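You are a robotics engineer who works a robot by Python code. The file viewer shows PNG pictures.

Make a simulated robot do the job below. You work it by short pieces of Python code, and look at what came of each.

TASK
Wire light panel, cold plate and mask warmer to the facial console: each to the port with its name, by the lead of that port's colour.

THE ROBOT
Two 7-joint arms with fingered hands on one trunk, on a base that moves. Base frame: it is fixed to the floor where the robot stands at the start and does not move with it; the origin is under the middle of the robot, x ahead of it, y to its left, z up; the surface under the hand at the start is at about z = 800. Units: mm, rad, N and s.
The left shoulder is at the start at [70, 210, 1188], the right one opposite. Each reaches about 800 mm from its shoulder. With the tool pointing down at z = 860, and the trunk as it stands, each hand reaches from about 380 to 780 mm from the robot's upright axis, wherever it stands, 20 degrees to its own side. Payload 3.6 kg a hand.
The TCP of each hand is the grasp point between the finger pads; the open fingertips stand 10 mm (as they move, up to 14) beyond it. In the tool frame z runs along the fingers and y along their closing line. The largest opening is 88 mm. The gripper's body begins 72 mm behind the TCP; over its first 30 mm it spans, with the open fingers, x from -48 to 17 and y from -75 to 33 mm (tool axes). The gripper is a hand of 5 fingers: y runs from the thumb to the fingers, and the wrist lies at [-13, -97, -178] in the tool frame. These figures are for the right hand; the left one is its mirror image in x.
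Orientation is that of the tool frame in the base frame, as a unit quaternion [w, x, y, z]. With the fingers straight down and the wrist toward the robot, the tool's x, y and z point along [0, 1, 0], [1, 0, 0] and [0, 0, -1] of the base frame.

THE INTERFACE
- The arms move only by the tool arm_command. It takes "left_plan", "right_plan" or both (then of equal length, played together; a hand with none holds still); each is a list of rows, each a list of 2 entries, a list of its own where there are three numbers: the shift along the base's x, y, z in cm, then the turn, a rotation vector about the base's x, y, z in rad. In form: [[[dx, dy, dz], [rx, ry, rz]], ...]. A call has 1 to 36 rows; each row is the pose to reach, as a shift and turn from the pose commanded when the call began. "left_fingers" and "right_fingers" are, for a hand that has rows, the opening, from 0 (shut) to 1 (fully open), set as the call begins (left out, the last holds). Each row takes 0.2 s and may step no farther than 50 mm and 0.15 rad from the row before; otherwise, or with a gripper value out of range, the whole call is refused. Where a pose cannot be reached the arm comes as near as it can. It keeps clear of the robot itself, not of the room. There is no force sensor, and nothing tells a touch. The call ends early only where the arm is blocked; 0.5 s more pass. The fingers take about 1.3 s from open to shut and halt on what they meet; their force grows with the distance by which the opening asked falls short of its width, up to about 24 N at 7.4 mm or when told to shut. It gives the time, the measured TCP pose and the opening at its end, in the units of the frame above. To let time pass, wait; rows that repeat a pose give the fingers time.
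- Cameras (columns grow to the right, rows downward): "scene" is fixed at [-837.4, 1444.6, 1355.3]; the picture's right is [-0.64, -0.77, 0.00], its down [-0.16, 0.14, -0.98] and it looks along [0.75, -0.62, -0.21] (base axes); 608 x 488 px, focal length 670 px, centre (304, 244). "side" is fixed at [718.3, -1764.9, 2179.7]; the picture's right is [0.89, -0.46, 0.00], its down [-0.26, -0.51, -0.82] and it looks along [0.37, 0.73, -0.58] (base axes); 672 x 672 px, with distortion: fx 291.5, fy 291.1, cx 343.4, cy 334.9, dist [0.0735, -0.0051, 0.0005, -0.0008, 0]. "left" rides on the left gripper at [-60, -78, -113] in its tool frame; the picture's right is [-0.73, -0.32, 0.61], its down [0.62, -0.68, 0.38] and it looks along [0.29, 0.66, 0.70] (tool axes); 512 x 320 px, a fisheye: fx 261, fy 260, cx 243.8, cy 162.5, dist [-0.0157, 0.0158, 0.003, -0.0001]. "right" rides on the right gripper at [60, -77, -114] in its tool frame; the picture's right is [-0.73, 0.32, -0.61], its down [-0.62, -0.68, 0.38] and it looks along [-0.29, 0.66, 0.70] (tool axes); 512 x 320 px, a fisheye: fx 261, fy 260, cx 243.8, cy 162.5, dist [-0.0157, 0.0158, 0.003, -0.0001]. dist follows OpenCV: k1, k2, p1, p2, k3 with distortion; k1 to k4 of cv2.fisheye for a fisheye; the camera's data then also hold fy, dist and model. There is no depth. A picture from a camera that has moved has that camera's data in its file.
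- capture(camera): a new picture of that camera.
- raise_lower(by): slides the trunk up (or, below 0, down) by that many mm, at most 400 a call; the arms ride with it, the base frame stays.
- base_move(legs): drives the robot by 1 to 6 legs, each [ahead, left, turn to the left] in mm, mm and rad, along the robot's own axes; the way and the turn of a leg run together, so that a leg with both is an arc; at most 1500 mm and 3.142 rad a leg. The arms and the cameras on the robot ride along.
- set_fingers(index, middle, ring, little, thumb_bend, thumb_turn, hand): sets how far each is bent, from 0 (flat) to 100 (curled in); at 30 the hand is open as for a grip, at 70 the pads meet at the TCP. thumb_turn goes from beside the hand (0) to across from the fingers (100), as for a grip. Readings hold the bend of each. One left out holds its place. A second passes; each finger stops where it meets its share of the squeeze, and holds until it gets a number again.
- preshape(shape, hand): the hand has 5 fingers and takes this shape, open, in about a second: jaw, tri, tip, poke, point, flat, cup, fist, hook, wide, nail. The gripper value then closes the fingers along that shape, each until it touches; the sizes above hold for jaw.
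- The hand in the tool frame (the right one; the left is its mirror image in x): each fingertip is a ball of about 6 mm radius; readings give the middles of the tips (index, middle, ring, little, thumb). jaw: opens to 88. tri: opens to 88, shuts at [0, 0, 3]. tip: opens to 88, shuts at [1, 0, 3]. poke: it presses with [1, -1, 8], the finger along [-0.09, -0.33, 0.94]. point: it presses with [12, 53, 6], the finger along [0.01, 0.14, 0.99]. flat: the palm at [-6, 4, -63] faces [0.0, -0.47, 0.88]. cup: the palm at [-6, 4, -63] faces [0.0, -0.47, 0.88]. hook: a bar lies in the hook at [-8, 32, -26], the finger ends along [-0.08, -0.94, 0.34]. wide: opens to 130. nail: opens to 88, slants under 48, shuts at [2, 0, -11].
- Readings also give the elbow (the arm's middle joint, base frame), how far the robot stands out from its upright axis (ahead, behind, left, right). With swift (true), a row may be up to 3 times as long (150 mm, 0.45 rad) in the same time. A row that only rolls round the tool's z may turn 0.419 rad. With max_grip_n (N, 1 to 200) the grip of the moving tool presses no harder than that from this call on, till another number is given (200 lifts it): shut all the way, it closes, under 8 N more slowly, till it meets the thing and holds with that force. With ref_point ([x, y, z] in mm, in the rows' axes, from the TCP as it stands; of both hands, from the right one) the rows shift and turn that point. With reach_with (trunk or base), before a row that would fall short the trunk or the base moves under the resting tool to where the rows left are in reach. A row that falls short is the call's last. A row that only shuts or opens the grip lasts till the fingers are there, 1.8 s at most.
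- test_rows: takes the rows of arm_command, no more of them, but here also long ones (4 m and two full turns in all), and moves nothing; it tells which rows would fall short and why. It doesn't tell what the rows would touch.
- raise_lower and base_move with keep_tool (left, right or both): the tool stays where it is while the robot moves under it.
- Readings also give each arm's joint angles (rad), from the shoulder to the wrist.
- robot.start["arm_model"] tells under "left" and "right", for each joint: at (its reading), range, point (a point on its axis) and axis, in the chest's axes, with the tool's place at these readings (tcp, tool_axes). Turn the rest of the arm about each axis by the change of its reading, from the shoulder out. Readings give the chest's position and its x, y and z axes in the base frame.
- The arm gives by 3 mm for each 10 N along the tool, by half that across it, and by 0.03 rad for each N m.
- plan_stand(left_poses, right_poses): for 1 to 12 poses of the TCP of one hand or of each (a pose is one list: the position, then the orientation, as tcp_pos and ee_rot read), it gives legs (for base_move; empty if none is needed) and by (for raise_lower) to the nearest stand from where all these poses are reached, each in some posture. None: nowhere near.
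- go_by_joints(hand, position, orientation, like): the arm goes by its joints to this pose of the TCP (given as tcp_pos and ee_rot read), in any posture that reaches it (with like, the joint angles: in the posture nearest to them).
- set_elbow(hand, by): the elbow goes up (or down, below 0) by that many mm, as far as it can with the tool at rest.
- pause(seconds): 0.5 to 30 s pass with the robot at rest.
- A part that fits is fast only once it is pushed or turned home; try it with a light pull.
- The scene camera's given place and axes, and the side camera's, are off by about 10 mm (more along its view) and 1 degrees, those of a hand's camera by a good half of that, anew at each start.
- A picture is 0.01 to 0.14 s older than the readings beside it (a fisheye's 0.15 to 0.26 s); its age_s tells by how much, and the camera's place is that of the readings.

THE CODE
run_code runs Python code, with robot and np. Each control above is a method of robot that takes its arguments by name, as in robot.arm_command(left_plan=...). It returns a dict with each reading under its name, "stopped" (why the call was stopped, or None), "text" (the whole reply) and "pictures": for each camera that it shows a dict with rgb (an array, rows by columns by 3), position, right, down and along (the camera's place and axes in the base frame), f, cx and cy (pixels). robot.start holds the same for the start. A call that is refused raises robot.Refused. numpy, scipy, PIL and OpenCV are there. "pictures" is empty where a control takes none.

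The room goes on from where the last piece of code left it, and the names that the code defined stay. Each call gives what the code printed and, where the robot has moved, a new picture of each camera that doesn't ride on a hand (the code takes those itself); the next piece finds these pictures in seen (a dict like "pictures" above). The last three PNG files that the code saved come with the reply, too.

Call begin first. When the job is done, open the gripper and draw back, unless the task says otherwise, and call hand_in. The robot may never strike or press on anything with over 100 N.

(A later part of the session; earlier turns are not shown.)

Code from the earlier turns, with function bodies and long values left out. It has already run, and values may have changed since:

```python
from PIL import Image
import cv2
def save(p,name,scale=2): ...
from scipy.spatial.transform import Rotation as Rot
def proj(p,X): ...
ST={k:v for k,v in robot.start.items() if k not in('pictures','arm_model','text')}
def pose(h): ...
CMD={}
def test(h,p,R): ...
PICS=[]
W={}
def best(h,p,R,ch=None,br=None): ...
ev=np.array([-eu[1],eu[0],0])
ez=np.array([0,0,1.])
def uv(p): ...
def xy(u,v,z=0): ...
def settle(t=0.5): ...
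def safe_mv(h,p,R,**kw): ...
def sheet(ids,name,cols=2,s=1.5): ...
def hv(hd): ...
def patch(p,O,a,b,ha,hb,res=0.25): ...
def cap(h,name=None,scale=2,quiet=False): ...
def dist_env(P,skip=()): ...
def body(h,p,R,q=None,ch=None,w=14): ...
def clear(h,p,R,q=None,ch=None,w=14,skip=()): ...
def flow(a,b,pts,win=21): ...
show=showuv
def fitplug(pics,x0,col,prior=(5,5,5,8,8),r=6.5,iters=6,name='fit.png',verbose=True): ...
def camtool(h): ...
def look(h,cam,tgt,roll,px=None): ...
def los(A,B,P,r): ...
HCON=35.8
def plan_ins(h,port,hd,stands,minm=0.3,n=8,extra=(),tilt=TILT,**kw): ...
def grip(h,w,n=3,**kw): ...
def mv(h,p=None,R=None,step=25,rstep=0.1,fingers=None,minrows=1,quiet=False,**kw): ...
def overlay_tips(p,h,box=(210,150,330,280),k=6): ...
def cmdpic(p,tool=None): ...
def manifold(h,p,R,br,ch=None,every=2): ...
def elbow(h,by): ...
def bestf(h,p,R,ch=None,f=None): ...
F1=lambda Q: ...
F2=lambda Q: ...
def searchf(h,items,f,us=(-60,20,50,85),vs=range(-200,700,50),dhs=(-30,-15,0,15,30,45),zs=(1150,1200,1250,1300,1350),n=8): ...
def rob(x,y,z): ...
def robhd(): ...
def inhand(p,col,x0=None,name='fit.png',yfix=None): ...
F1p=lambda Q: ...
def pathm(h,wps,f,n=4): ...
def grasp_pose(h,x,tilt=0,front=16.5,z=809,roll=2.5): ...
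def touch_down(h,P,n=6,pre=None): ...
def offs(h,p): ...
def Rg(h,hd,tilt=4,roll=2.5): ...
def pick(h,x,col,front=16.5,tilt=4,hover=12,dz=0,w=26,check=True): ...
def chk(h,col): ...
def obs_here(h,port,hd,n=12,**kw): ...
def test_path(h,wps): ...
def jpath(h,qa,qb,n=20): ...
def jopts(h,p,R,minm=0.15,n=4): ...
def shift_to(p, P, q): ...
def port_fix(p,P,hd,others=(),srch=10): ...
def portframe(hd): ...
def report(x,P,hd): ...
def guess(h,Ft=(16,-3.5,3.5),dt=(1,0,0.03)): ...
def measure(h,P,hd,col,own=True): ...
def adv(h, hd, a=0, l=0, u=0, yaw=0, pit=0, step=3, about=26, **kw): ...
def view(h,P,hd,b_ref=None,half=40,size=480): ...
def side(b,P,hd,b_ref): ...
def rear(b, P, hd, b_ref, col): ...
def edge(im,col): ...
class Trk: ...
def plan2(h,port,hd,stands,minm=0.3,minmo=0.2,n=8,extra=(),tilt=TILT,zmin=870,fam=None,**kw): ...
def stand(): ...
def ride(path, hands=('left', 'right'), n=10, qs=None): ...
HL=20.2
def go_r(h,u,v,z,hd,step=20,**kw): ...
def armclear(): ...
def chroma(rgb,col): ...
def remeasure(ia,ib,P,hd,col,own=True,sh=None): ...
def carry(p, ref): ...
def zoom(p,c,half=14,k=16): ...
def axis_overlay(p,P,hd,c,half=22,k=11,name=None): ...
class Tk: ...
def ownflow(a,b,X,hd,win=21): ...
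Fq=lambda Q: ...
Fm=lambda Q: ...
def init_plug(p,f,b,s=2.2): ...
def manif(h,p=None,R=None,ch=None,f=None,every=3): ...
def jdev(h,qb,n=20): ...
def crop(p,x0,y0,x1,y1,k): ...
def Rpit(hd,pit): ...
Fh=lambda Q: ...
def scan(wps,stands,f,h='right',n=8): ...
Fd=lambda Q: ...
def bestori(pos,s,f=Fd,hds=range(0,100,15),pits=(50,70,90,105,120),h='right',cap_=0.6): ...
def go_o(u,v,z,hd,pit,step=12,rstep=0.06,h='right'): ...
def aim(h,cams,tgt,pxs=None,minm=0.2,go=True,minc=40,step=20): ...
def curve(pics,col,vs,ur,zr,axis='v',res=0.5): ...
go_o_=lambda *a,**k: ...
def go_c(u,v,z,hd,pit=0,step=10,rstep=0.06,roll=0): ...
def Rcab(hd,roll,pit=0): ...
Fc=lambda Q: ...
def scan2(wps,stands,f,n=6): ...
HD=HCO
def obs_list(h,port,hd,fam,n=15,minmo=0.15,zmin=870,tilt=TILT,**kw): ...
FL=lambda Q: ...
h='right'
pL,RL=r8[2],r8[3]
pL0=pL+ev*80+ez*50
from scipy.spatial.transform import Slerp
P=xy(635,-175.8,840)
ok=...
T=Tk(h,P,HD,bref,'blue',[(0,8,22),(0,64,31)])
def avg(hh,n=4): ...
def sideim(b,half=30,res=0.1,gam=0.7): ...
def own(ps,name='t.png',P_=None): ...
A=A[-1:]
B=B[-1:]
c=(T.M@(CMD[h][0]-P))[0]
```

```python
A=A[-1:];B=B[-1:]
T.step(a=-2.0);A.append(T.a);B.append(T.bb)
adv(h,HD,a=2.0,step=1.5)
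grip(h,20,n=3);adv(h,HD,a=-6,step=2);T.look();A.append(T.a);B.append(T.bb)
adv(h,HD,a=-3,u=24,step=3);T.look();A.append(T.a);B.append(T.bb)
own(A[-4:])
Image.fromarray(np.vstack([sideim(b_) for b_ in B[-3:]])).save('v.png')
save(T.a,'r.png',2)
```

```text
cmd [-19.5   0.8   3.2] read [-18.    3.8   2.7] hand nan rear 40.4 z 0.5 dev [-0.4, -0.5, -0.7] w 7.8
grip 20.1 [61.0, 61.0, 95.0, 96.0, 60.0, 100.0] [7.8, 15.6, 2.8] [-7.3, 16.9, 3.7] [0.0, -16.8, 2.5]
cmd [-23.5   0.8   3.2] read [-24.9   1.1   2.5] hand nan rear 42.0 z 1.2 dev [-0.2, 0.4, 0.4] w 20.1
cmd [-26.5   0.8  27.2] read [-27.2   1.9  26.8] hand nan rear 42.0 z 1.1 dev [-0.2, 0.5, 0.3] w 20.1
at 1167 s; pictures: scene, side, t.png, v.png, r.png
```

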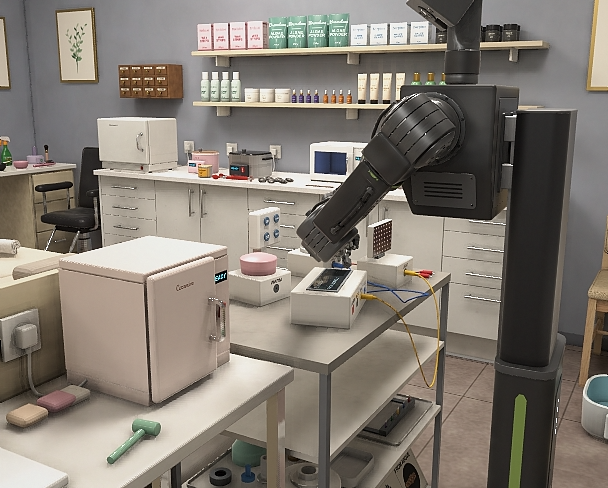

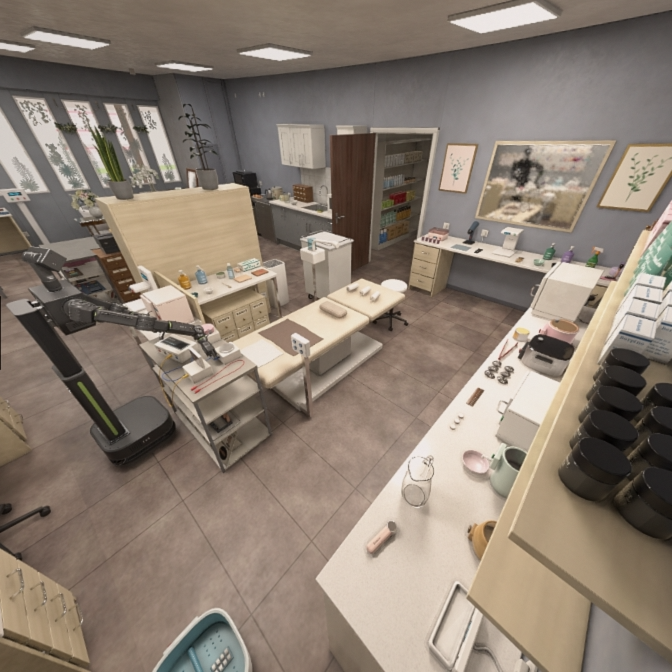

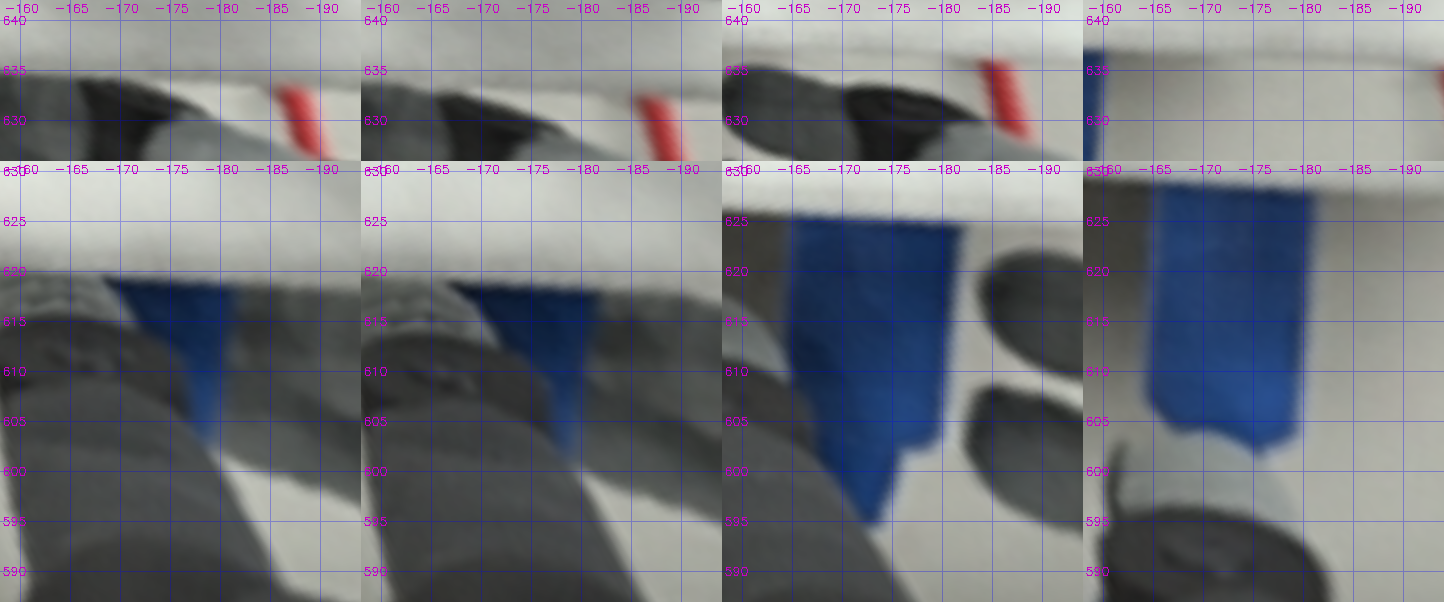

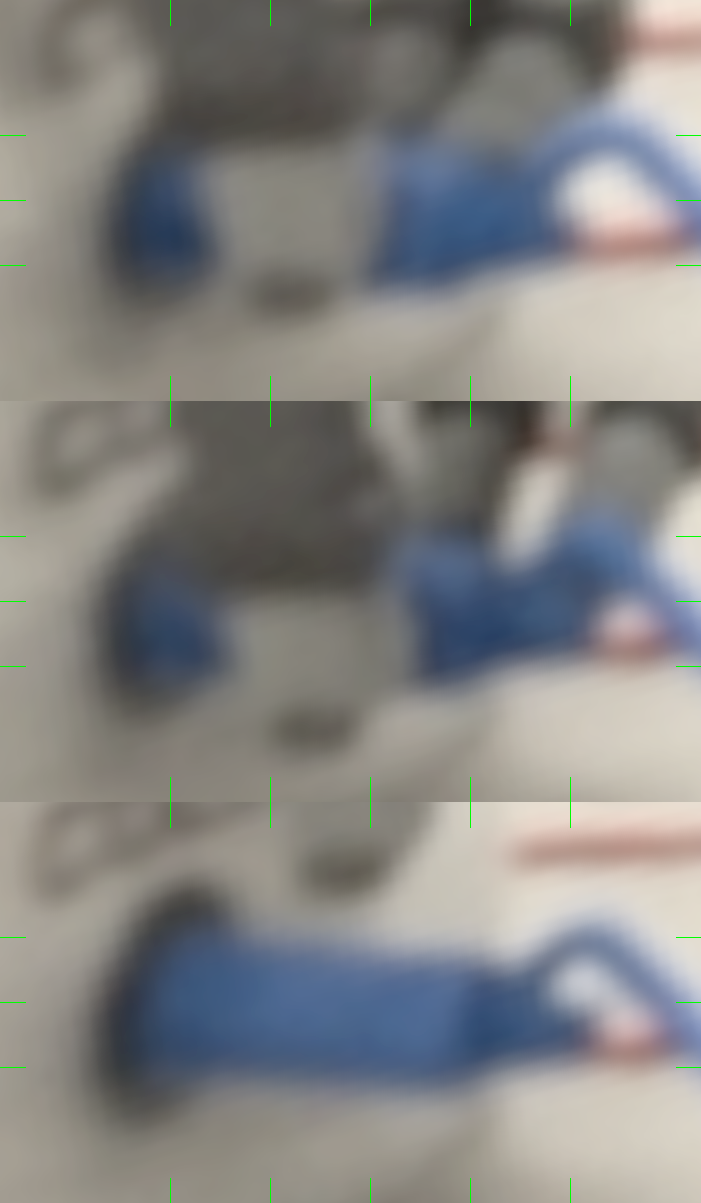

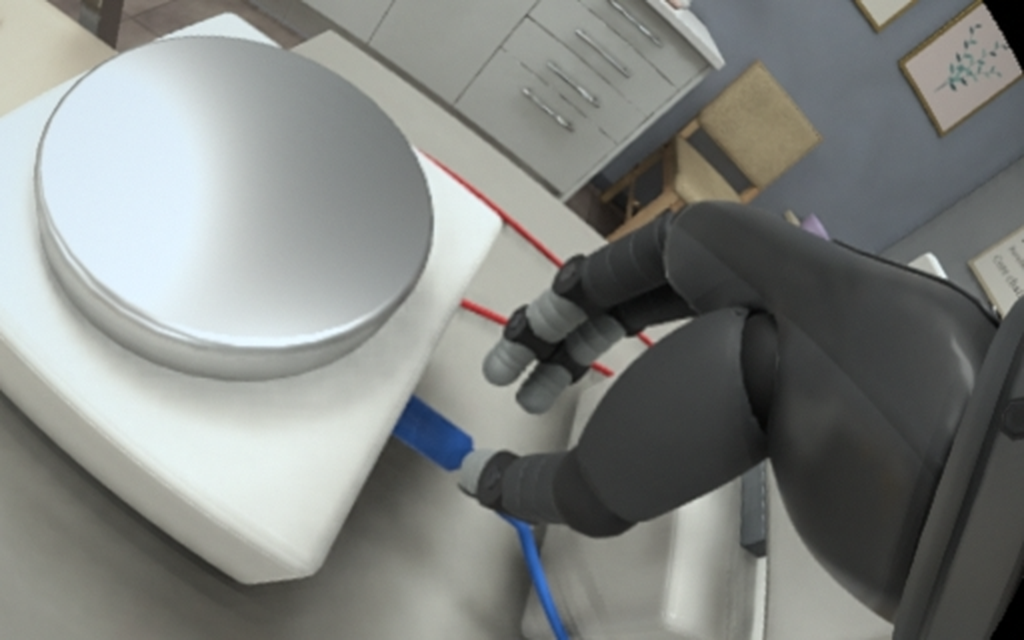

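```python
safe_mv('left',pL0+ev*40+ez*20,RL,step=25)
go_r(h,603,-110,875,HD,step=10)
go_r(h,600,-105,872,38,step=10);settle();v1=cap(h)
go_r(h,585,-65,880,60,step=12);settle();v2=cap(h)
go_r(h,545,-50,900,80,step=12);settle();v3=cap(h)
sheet([v1['id'],v2['id'],v3['id']],'s.png',2,1.5)
Image.fromarray(np.hstack([cv2.resize(np.array(crop(p_,*(proj(p_,P-hv(HD)*15)-30).astype(int),*(proj(p_,P-hv(HD)*15)+30).astype(int),8)),(480,480)) for p_ in (v1,v2)])).save('t.png')
```

```text
left uv [ 523.5  226.4 1073.5] cmd [ 525.7  227.5 1073.6] w 13.0 q [0.7, 0.36, -1.29, 1.76, 0.86, 0.09, -0.88]
right uv [ 603.7 -109.5  874.3] cmd [ 603. -110.  875.] w 20.1 q [1.25, 0.9, -1.94, 1.15, 0.93, -1.24, 2.31]
right uv [ 599.4 -103.6  872. ] cmd [ 600. -105.  872.] w 20.1 q [1.3, 1.01, -2.03, 1.33, 0.76, -1.07, 2.2]
pic 507 right [585.4 221.8 979.1]
right uv [583.5 -63.4 880. ] cmd [585. -65. 880.] w 20.1 q [1.35, 1.13, -2.1, 1.59, 0.53, -0.95, 2.1]
pic 508 right [519.4 242.  986.5]
right uv [543.4 -48.9 898.8] cmd [545. -50. 900.] w 20.1 q [1.39, 1.34, -2.12, 1.82, 0.35, -0.78, 1.88]
pic 509 right [ 450.   220.9 1007.5]
at 1176 s; pictures: scene, side, s.png, t.png
```

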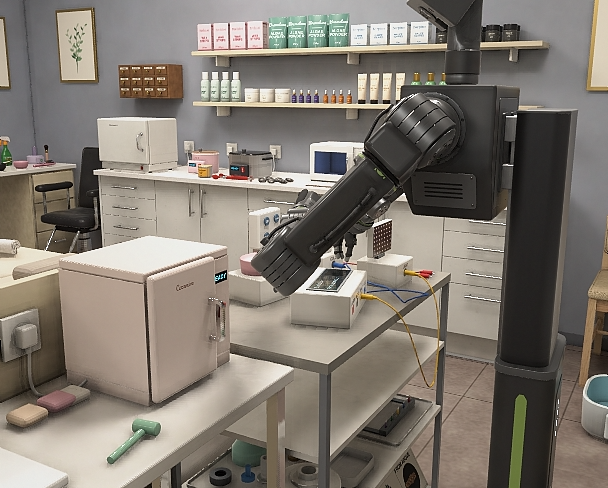

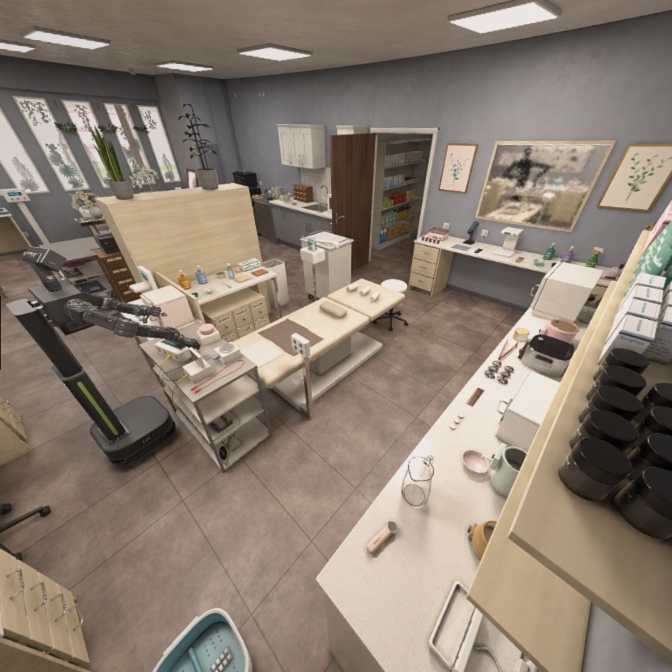

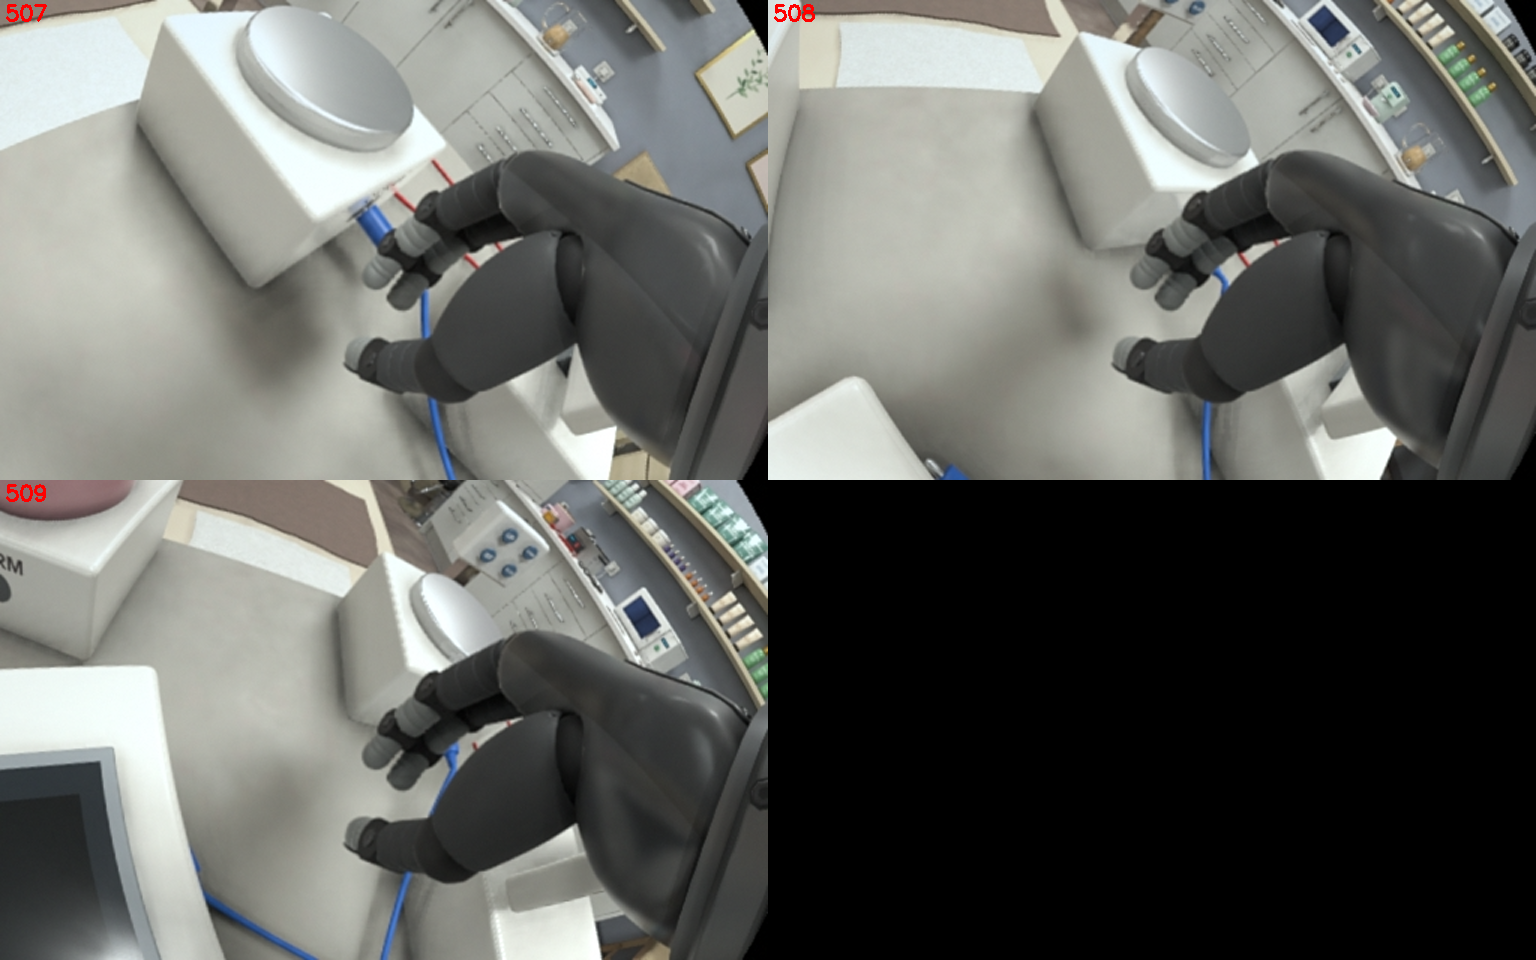

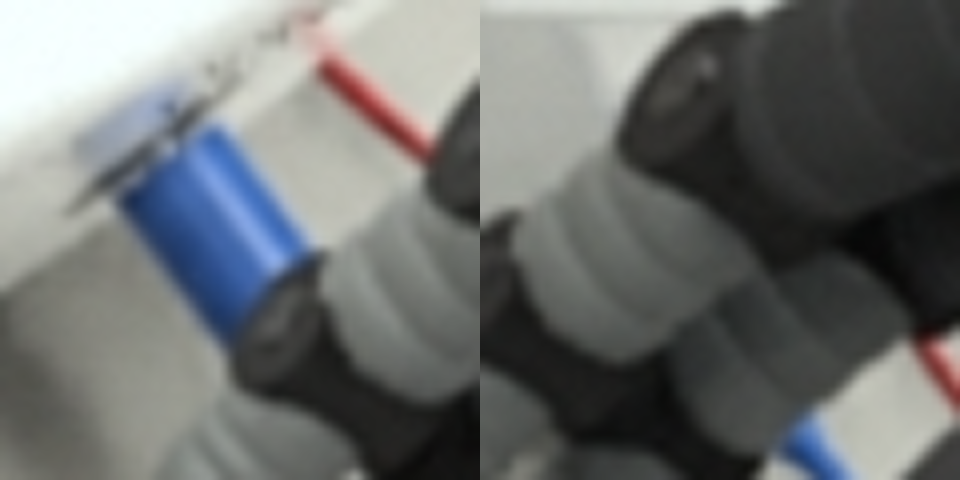

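```python
def grazing(hh,port,hd,off=12,Ls=(60,90,120,150),Hs=(130,160,190),hds=(0,20,40,60),sides=(1,),n=6,fam=None):
    o='left' if hh=='right' else 'right';PB,rB=body(o,*pose(o),np.array(ST[o+'_joint angles']));C=[];M=portframe(hd)
    for L in Ls:
      for H in Hs:
        for dh in hds:
          for sd in sides:
            R=Rg(hh,hd+dh);cam=port+M.T@np.array([-off,sd*L,H]);p=cam-R@camtool(hh)[0]
            q_=cmdpic(dict(PICS[507],hand=hh),(p,R));px=proj(q_,port)
            if not(30<px[0]<480 and 20<px[1]<300):continue
            Pi,ri=body(hh,p,R,w=20)
            ls=min(los(cam,port-hv(hd)*k,Pi[:30],ri[:30]) for k in(0,10))
            if ls<2:continue
            m,q=bestf(hh,p,R,None,fam) if fam is not None else best(hh,p,R)
            if m<0.1:continue
            PA,rA=body(hh,p,R,q,w=20);c1=(np.linalg.norm(PA[:,None]-PB[None],axis=2)-rA[:,None]-rB[None]).min();c2=min((v-rA).min() for v in dist_env(PA).values())
            if c1<35 or c2<18:continue
            C.append((np.hypot(L,H),(L,H,dh,sd),p,R,m,c1,c2,px))
    C.sort(key=lambda c:c[0])
    for c in C[:n]:print(c[1],uv(c[2]).round(),'m %.2f c %d %d'%c[4:7],c[7].round(),test(hh,c[2],c[3])[:70].split('\n')[0])
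    return C
print('light');CL=grazing('right',W['lPort'],HL,fam=Fm)
print('console');CC=grazing('right',W['cYel'],HCON,fam=Fm)
print('cold');CB=grazing('right',P,HD,off=8,fam=Fm,hds=(0,10,20,30,40),Hs=(120,135,160))
```

```text
light
(60, 130, 0, 1) [ 343. -217.  863.] m 0.38 c 310 50 [121. 186.] every row is in reach
(90, 130, 0, 1) [ 344. -187.  863.] m 0.32 c 292 50 [150. 151.] every row is in reach
(60, 160, 0, 1) [ 343. -217.  893.] m 0.39 c 310 53 [113. 204.] every row is in reach
(60, 160, 20, 1) [ 375. -230.  893.] m 0.62 c 310 20 [140. 223.] every row is in reach
(120, 130, 0, 1) [ 344. -157.  863.] m 0.11 c 267 50 [174. 122.] every row is in reach
(90, 160, 0, 1) [ 344. -187.  893.] m 0.31 c 289 53 [137. 172.] every row is in reach
console
(60, 190, 40, 1) [437.  54. 922.] m 0.12 c 94 27 [149. 256.] every row is in reach
(60, 190, 60, 1) [466.  72. 922.] m 0.26 c 94 26 [160. 282.] every row is in reach
(90, 190, 60, 1) [458. 101. 922.] m 0.21 c 84 26 [197. 282.] every row is in reach
(120, 190, 60, 1) [451. 130. 922.] m 0.17 c 74 26 [230. 281.] every row is in reach
(150, 190, 60, 1) [444. 159. 922.] m 0.10 c 69 26 [258. 278.] every row is in reach
cold
(60, 160, 10, 1) [ 588. -205.  893.] m 0.46 c 260 19 [132. 217.] every row is in reach
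(60, 160, 20, 1) [ 604. -211.  893.] m 0.55 c 271 18 [144. 228.] every row is in reach
(120, 135, 10, 1) [ 591. -145.  868.] m 0.39 c 207 22 [199. 149.] every row is in reach
(90, 160, 10, 1) [ 590. -175.  893.] m 0.38 c 235 21 [160. 189.] every row is in reach
(90, 160, 20, 1) [ 606. -181.  893.] m 0.49 c 247 18 [176. 205.] every row is in reach
(120, 160, 10, 1) [ 591. -145.  893.] m 0.32 c 206 28 [184. 165.] every row is in reach
at 1176 s; pictures: scene, side
```

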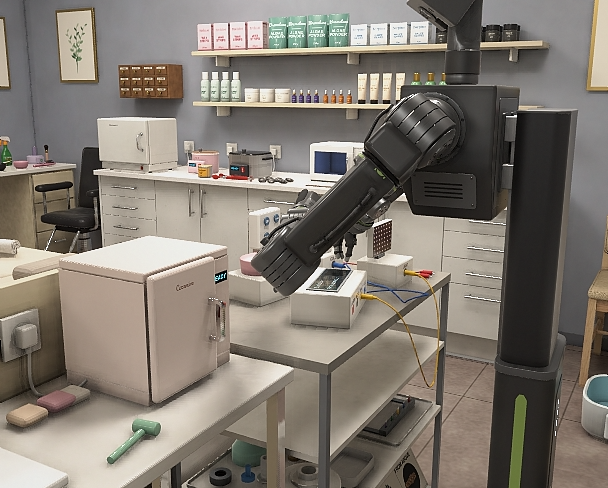

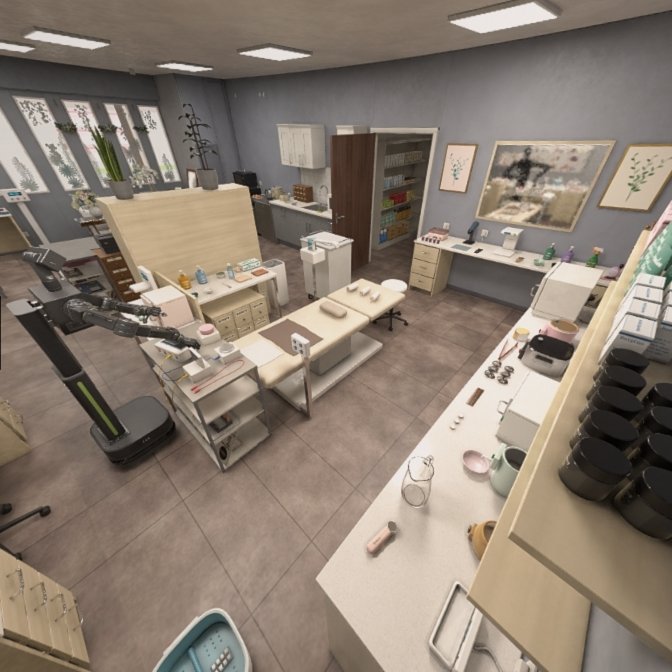

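```python
def route(hh,wps,step=15,minc=10,skip=(),w=20):
    p0,R0_=CMD.get(hh,pose(hh));o='left' if hh=='right' else 'right';PB,rB=body(o,*pose(o),np.array(ST[o+'_joint angles']));worst=(999,);w2=999
    for p,R in wps:
        sl=Slerp([0,1],Rot.from_matrix([R0_,R]))
        for s in np.linspace(0,1,9)[1:]:
            pp=p0*(1-s)+np.array(p)*s;RR=sl(s).as_matrix();c=clear(hh,pp,RR,w=w,skip=skip)[0]
            if c<worst:worst=c+(uv(pp).round(),)
            PA,rA=body(hh,pp,RR,w=w);w2=min(w2,(np.linalg.norm(PA[:,None]-PB[None],axis=2)-rA[:,None]-rB[None]).min())
        p0,R0_=np.array(p),R
    t=test_path(hh,wps);print('route',worst,'other %d'%w2,t)
    if worst[0]<minc or w2<25 or not t.startswith('every'):raise RuntimeError('route refused')
    for p,R in wps:mv(hh,p,R,step=step,quiet=True)
    show(hh)
def G(u,v,z,hd,hh='right'):return (xy(u,v,z),Rg(hh,hd))
def graz_im(p_,port,hd,k=14):
    # view on the plane through the port's axis that faces the camera
    d=p_['position']-port;d-=hv(hd)*(d@hv(hd));d/=np.linalg.norm(d);s=np.cross(d,hv(hd))
    im=patch(p_,port-hv(hd)*14,-hv(hd),s,24,16,0.08)[0].copy()
    for x in range(-5,40,5):
        X=int((10+x)/0.08);cv2.line(im,(X,0),(X,25 if x%10==0 else 12),(0,255,0),1)
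    return im
route(h,[G(595,-90,893,HD+10),G(591,-175,893,HD+10)]);settle();g1=avg(h)
route(h,[G(595,-70,893,HD+10),G(540,-50,900,40),G(380,-70,900,36),G(344,-187,878,HL)]);settle();g2=avg(h)
Image.fromarray(np.vstack([graz_im(g1,P,HD),graz_im(g2,W['lPort'],HL)])).save('t.png')
sheet([g1['id'],g2['id']],'s.png',2,1.5)
```

```text
route (22.0, 'panel', 32, array([ 591., -175.,  893.])) other 153 every row is in reach
right uv [ 591.6 -172.   893.5] cmd [ 591. -175.  893.] w 20.1 q [1.31, 1.07, -2.0, 1.2, 0.88, -1.05, 2.11]
route (26.0, 'panel', 32, array([ 592., -162.,  893.])) other 126 every row is in reach
right uv [ 342.2 -185.8  878.8] cmd [ 344. -187.  878.] w 20.1 q [1.13, 1.66, -2.06, 1.93, 0.48, -1.14, 2.56]
at 1190 s; pictures: scene, side, t.png, s.png
```

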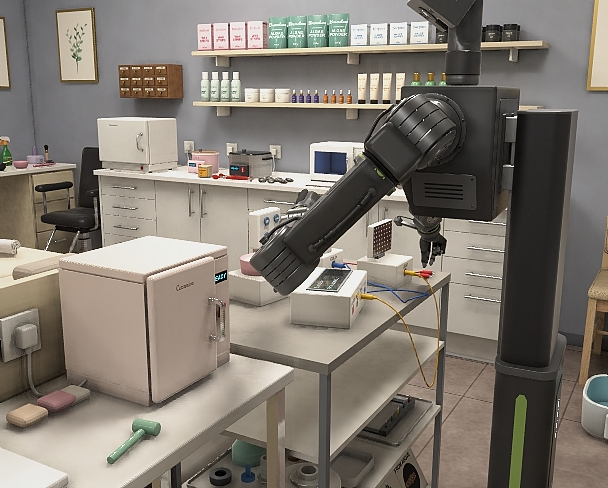

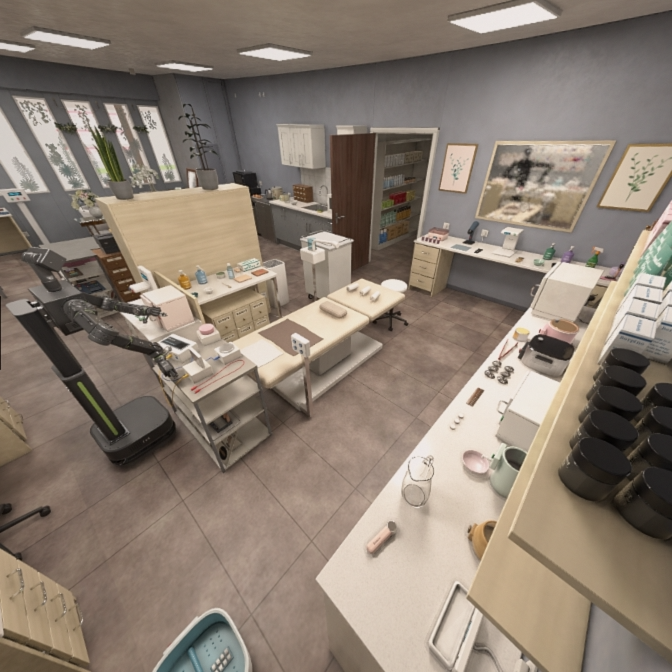

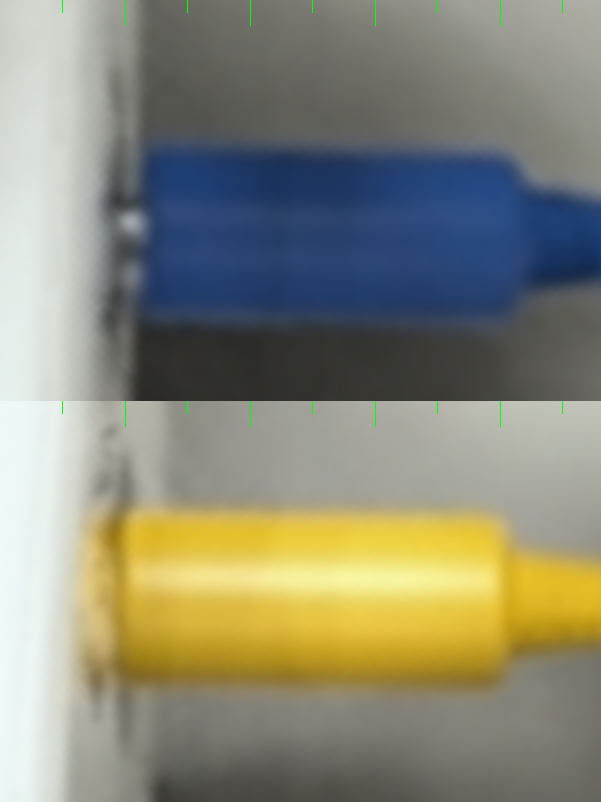

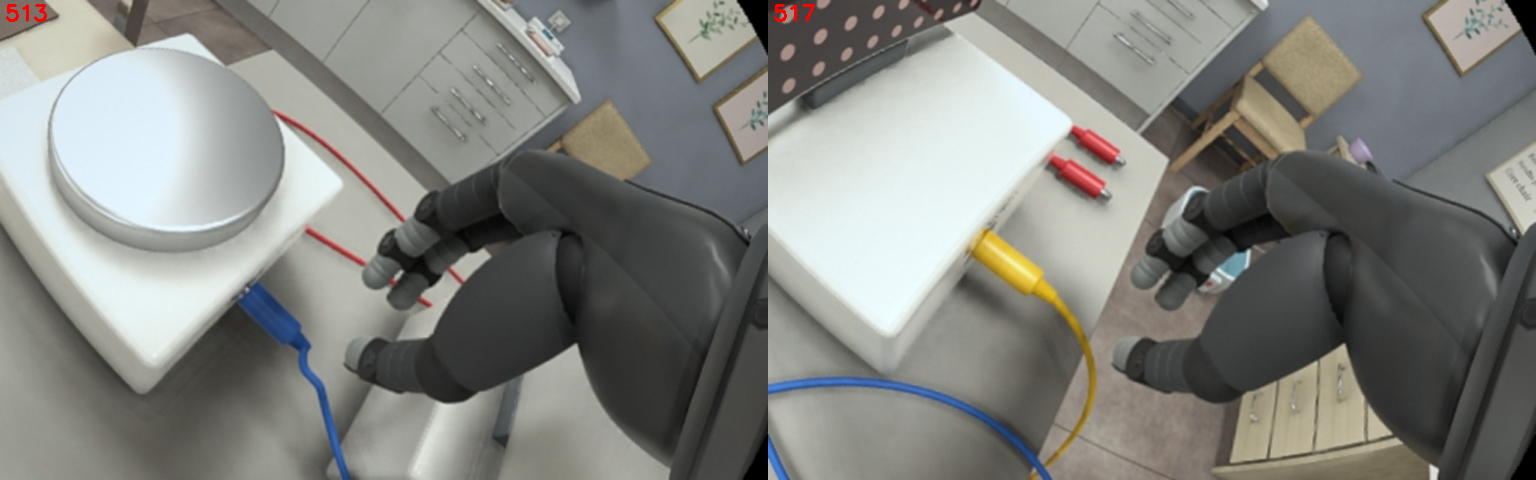

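```python
route(h,[G(380,-70,900,36),G(540,-50,900,40),G(595,-70,890,HD+5),G(604,-172,875,HD)])
safe_mv('left',ok,RL,step=25)
pp=P+T.M.T@np.array([-23.5,2.5,25]);route(h,[(pp,Rg(h,HD,5))],minc=3,step=5)
settle();b=avg('left');a=cap(h,quiet=True)
# register the left picture to the earlier one on the box
b_=T.fixp(b);q0=proj(T.bb,P+T.M.T@np.array([0,40,5.]));f=flow(T.bb,b_,[q0],25)[0];print('shift px',f)
own([a]);Image.fromarray(sideim(b_)).save('v.png')
```

```text
route (17.0, 'cold', 0, array([ 604., -172.,  875.])) other 125 every row is in reach
right uv [ 603.3 -170.6  874.6] cmd [ 604. -172.  875.] w 20.1 q [1.17, 0.94, -1.83, 0.98, 0.92, -1.14, 2.13]
left uv [ 536.7   48.7 1008.3] cmd [ 535.7   47.5 1008.6] w 13.0 q [0.78, -0.27, -1.52, 0.92, 0.82, 0.39, -0.81]
route (9.0, 'cold', 0, array([ 612., -172.,  865.])) other 69 every row is in reach
right uv [ 610.3 -170.   864.8] cmd [ 611.7 -172.2  865. ] w 20.1 q [1.14, 0.89, -1.82, 0.9, 0.93, -1.1, 2.13]
shift px (-0.33, -1.37)
at 1202 s; pictures: scene, side, t.png, v.png
```

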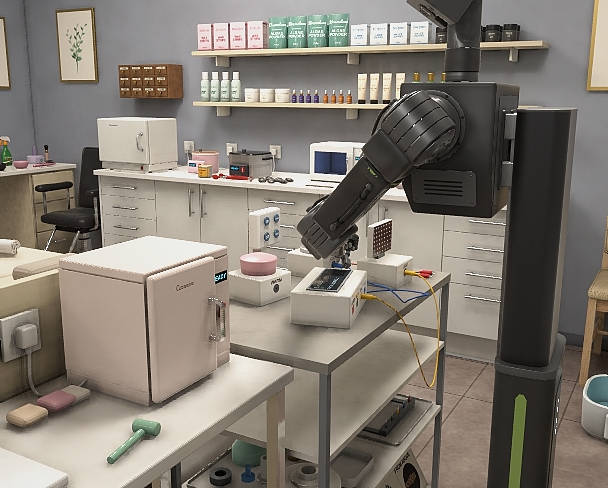

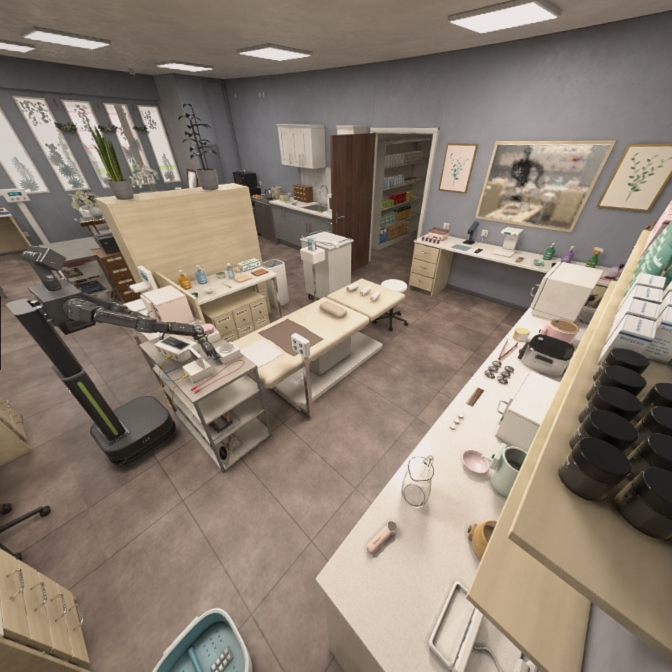

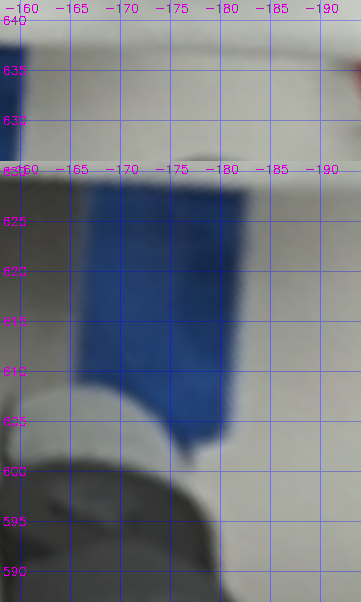

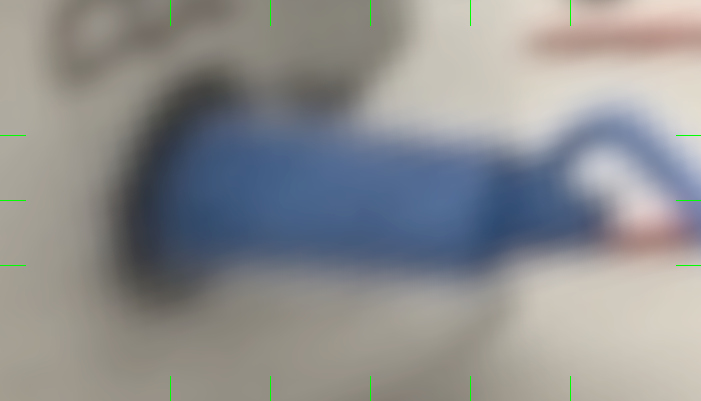

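```python
bref,_=shift_to(b_,P,proj(b_,P-hv(HD)*1.8+ez*1.3))
T=Tk(h,P,HD,bref,'blue',[(128,66,15),(112,10,44),(0,65,-20)])
adv(h,HD,u=-22,l=-1.2,step=3);T.look();a7=T.a;b7=T.bb
x=fitplug([cmdpic(a7,a7['cmd']),b7],np.array(list(P-hv(HD)*2.2)+[HD,3.]),'blue',prior=(.5,3,2,4,4));report(x,P,HD)
own([a7]);Image.fromarray(sideim(b7)).save('v.png')
```

```text
cmd [-23.5   1.3   3. ] read [-24.5   0.8   3.3] hand 0.0 rear 41.6 z 1.6 dev [0.0, 0.0, 0.0] w 20.1
plug F uv [ 631.8 -171.9  840.5] yaw 15.3 pitch -1.1 r 6.67 n [14, 17] rms 0.17
   F (ahead,left,up) [-3.4  3.7  0.5] tip [6.5 3.1 0.3] yaw err -3.4 pitch -1.1
at 1205 s; pictures: scene, side, fit.png, t.png, v.png
```

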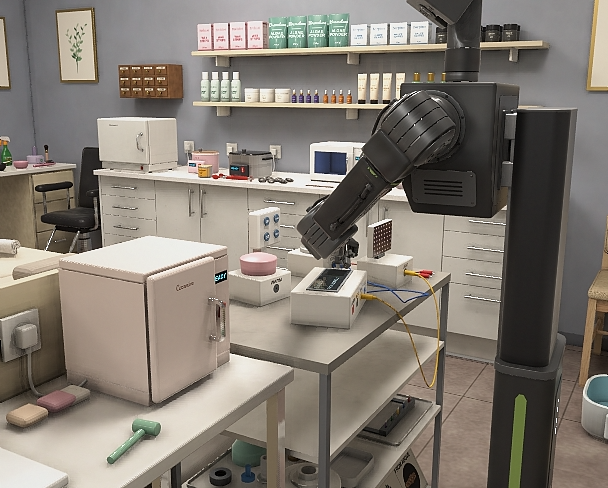

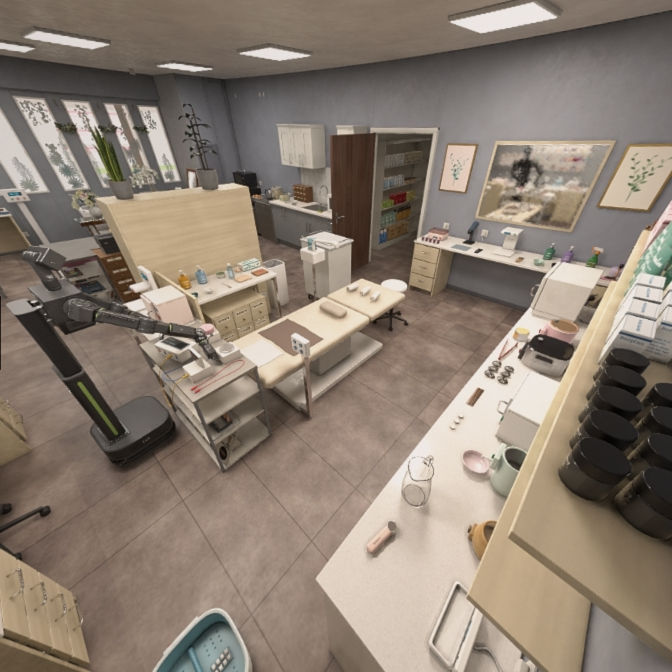

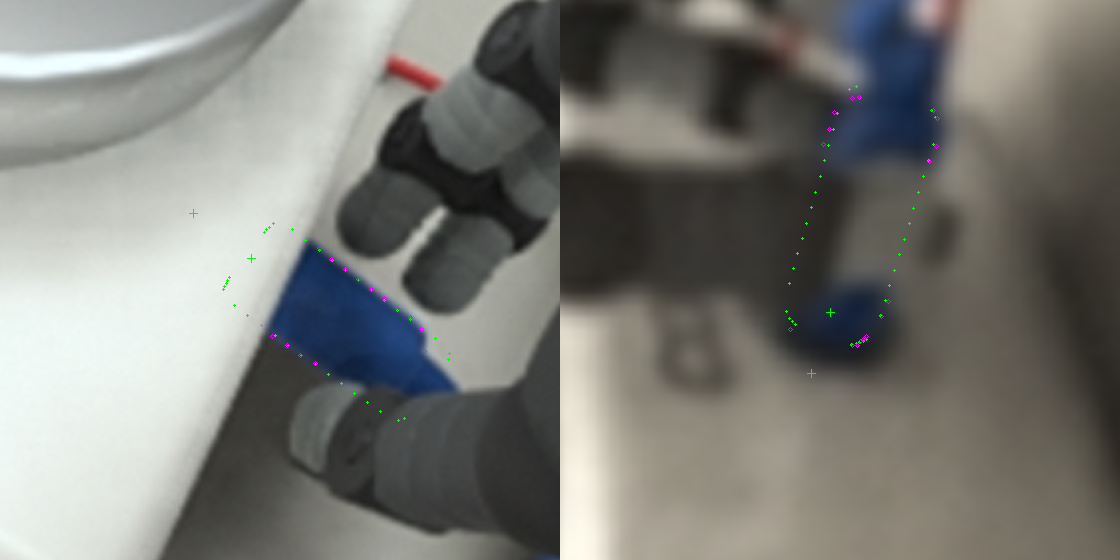

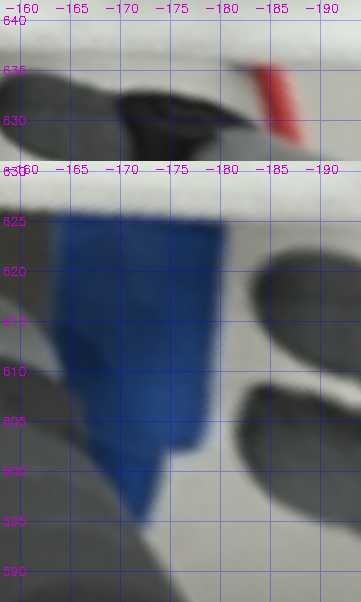

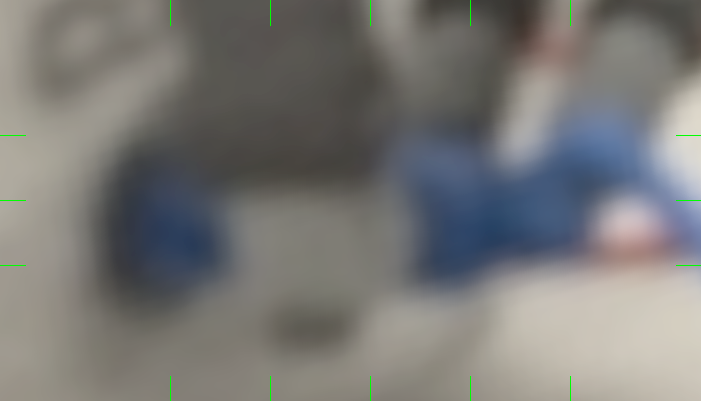

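```python
adv(h,HD,a=1.5,l=1.2,step=1.5)
grip(h,0,n=6,max_grip_n=14);T.look();A=[T.a];B=[T.bb]
grip(h,0,n=2,max_grip_n=22)
for i in range(4):
    T.step(a=1.5);A.append(T.a);B.append(T.bb);print('    ',ST['right_fingertips'][0],ST['right_fingertips'][1],ST['right_fingertips'][4])
    if np.median(T.dv)>2:break
own(A[-5:][::2])
Image.fromarray(np.vstack([sideim(b_) for b_ in B[-5::2]])).save('v.png')
```

```text
grip 7.6 [66.0, 68.0, 100.0, 100.0, 64.0, 100.0] [6.4, 8.6, 3.4] [-7.8, 7.9, 2.6] [0.4, -10.9, 2.7]
cmd [-22.    2.5   3. ] read [-24.2   2.5   3.8] hand 1.4 rear 40.2 z 0.1 dev [0.2, 0.2, 0.3] w 7.5
grip 6.2 [68.0, 70.0, 100.0, 100.0, 65.0, 100.0] [3.3, 8.4, 3.0] [-9.6, 6.8, 3.3] [0.2, -10.0, 2.5]
cmd [-20.5   2.5   3. ] read [-25.2  -0.2   3.6] hand -0.7 rear 39.2 z -3.9 dev [0.5, 1.1, 1.3] w 4.9
     [8.2, 8.9, 4.3] [-8.6, 5.6, 3.9] [-0.6, -6.4, 1.2]
cmd [-19.    2.5   3. ] read [-25.1   0.9   2.6] hand 0.3 rear 39.2 z -3.9 dev [0.2, 0.8, 0.9] w 5.7
     [8.2, 8.9, 4.3] [-7.6, 6.1, 3.3] [-0.6, -6.4, 1.2]
cmd [-17.5   2.5   3. ] read [-24.9   0.8   2.6] hand 0.3 rear 39.2 z -3.9 dev [0.1, 0.6, 1.4] w 5.7
     [8.2, 8.9, 4.3] [-7.6, 6.1, 3.3] [-0.6, -6.4, 1.2]
cmd [-16.    2.5   3. ] read [-22.1   2.6   4.2] hand 2.4 rear 36.2 z -4.4 dev [0.4, 1.8, 4.6] w 4.4
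     [6.5, 8.8, 4.4] [-7.6, 6.1, 3.3] [-0.6, -6.4, 1.2]
at 1214 s; pictures: scene, side, t.png, v.png
```

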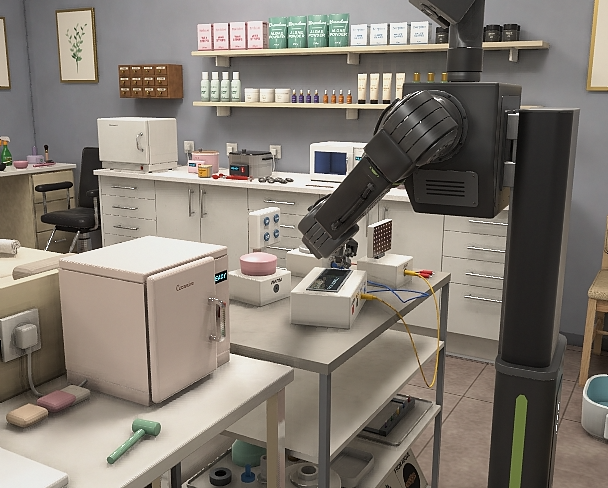

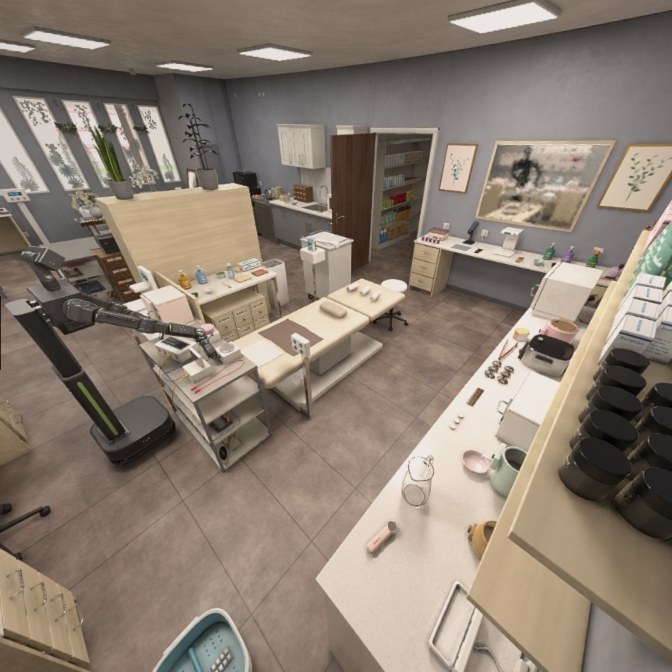

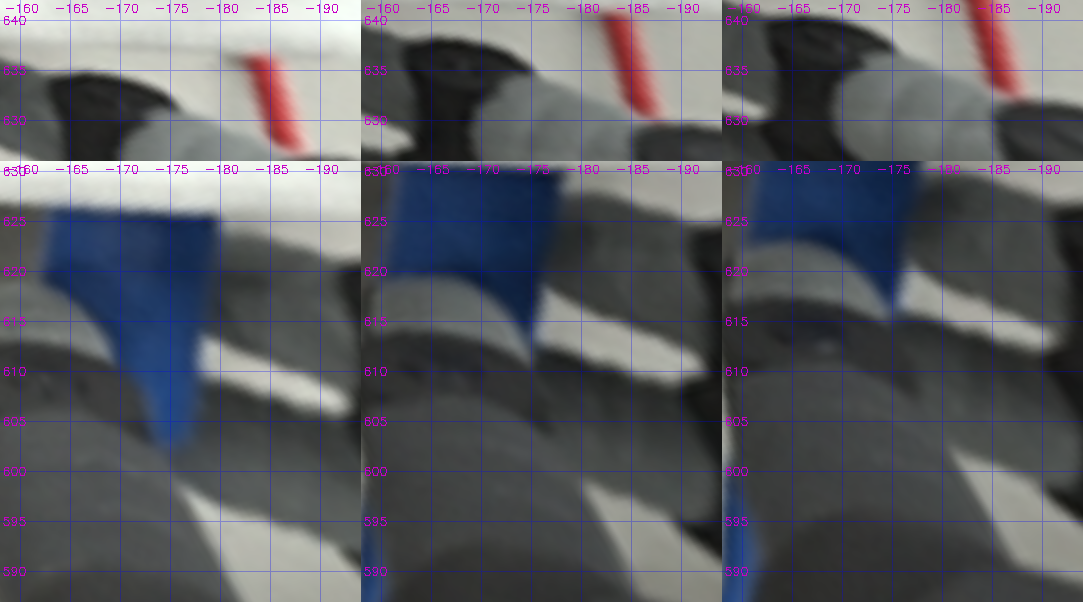

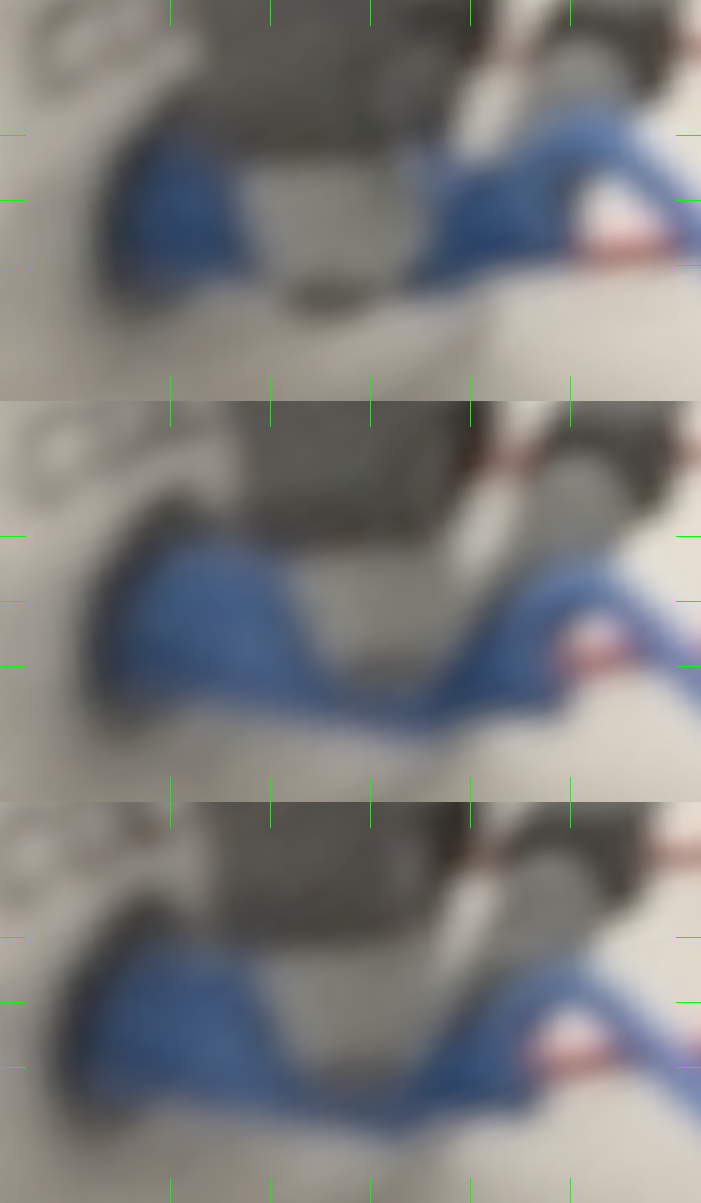

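```python
adv(h,HD,a=-6,step=2);grip(h,20,n=3);T.look();b1=T.bb;a1=T.a
adv(h,HD,u=20,a=-2,step=4);T.look()
own([a1,T.a])
Image.fromarray(np.vstack([sideim(b1),sideim(T.bb)])).save('v.png')
```

```text
grip 20.7 [61.0, 61.0, 95.0, 96.0, 61.0, 100.0] [7.0, 16.0, 3.1] [-7.6, 15.9, 3.6] [0.3, -15.5, 2.6]
cmd [-22.    2.5   3. ] read [-23.8   3.5   3.2] hand 6.4 rear 38.4 z 1.0 dev [0.8, 1.4, 4.0] w 20.6
cmd [-24.    2.5  23. ] read [-25.9   3.3  22.8] hand nan rear 38.4 z 1.0 dev [1.0, 1.2, 3.1] w 20.6
at 1219 s; pictures: scene, side, t.png, v.png
```

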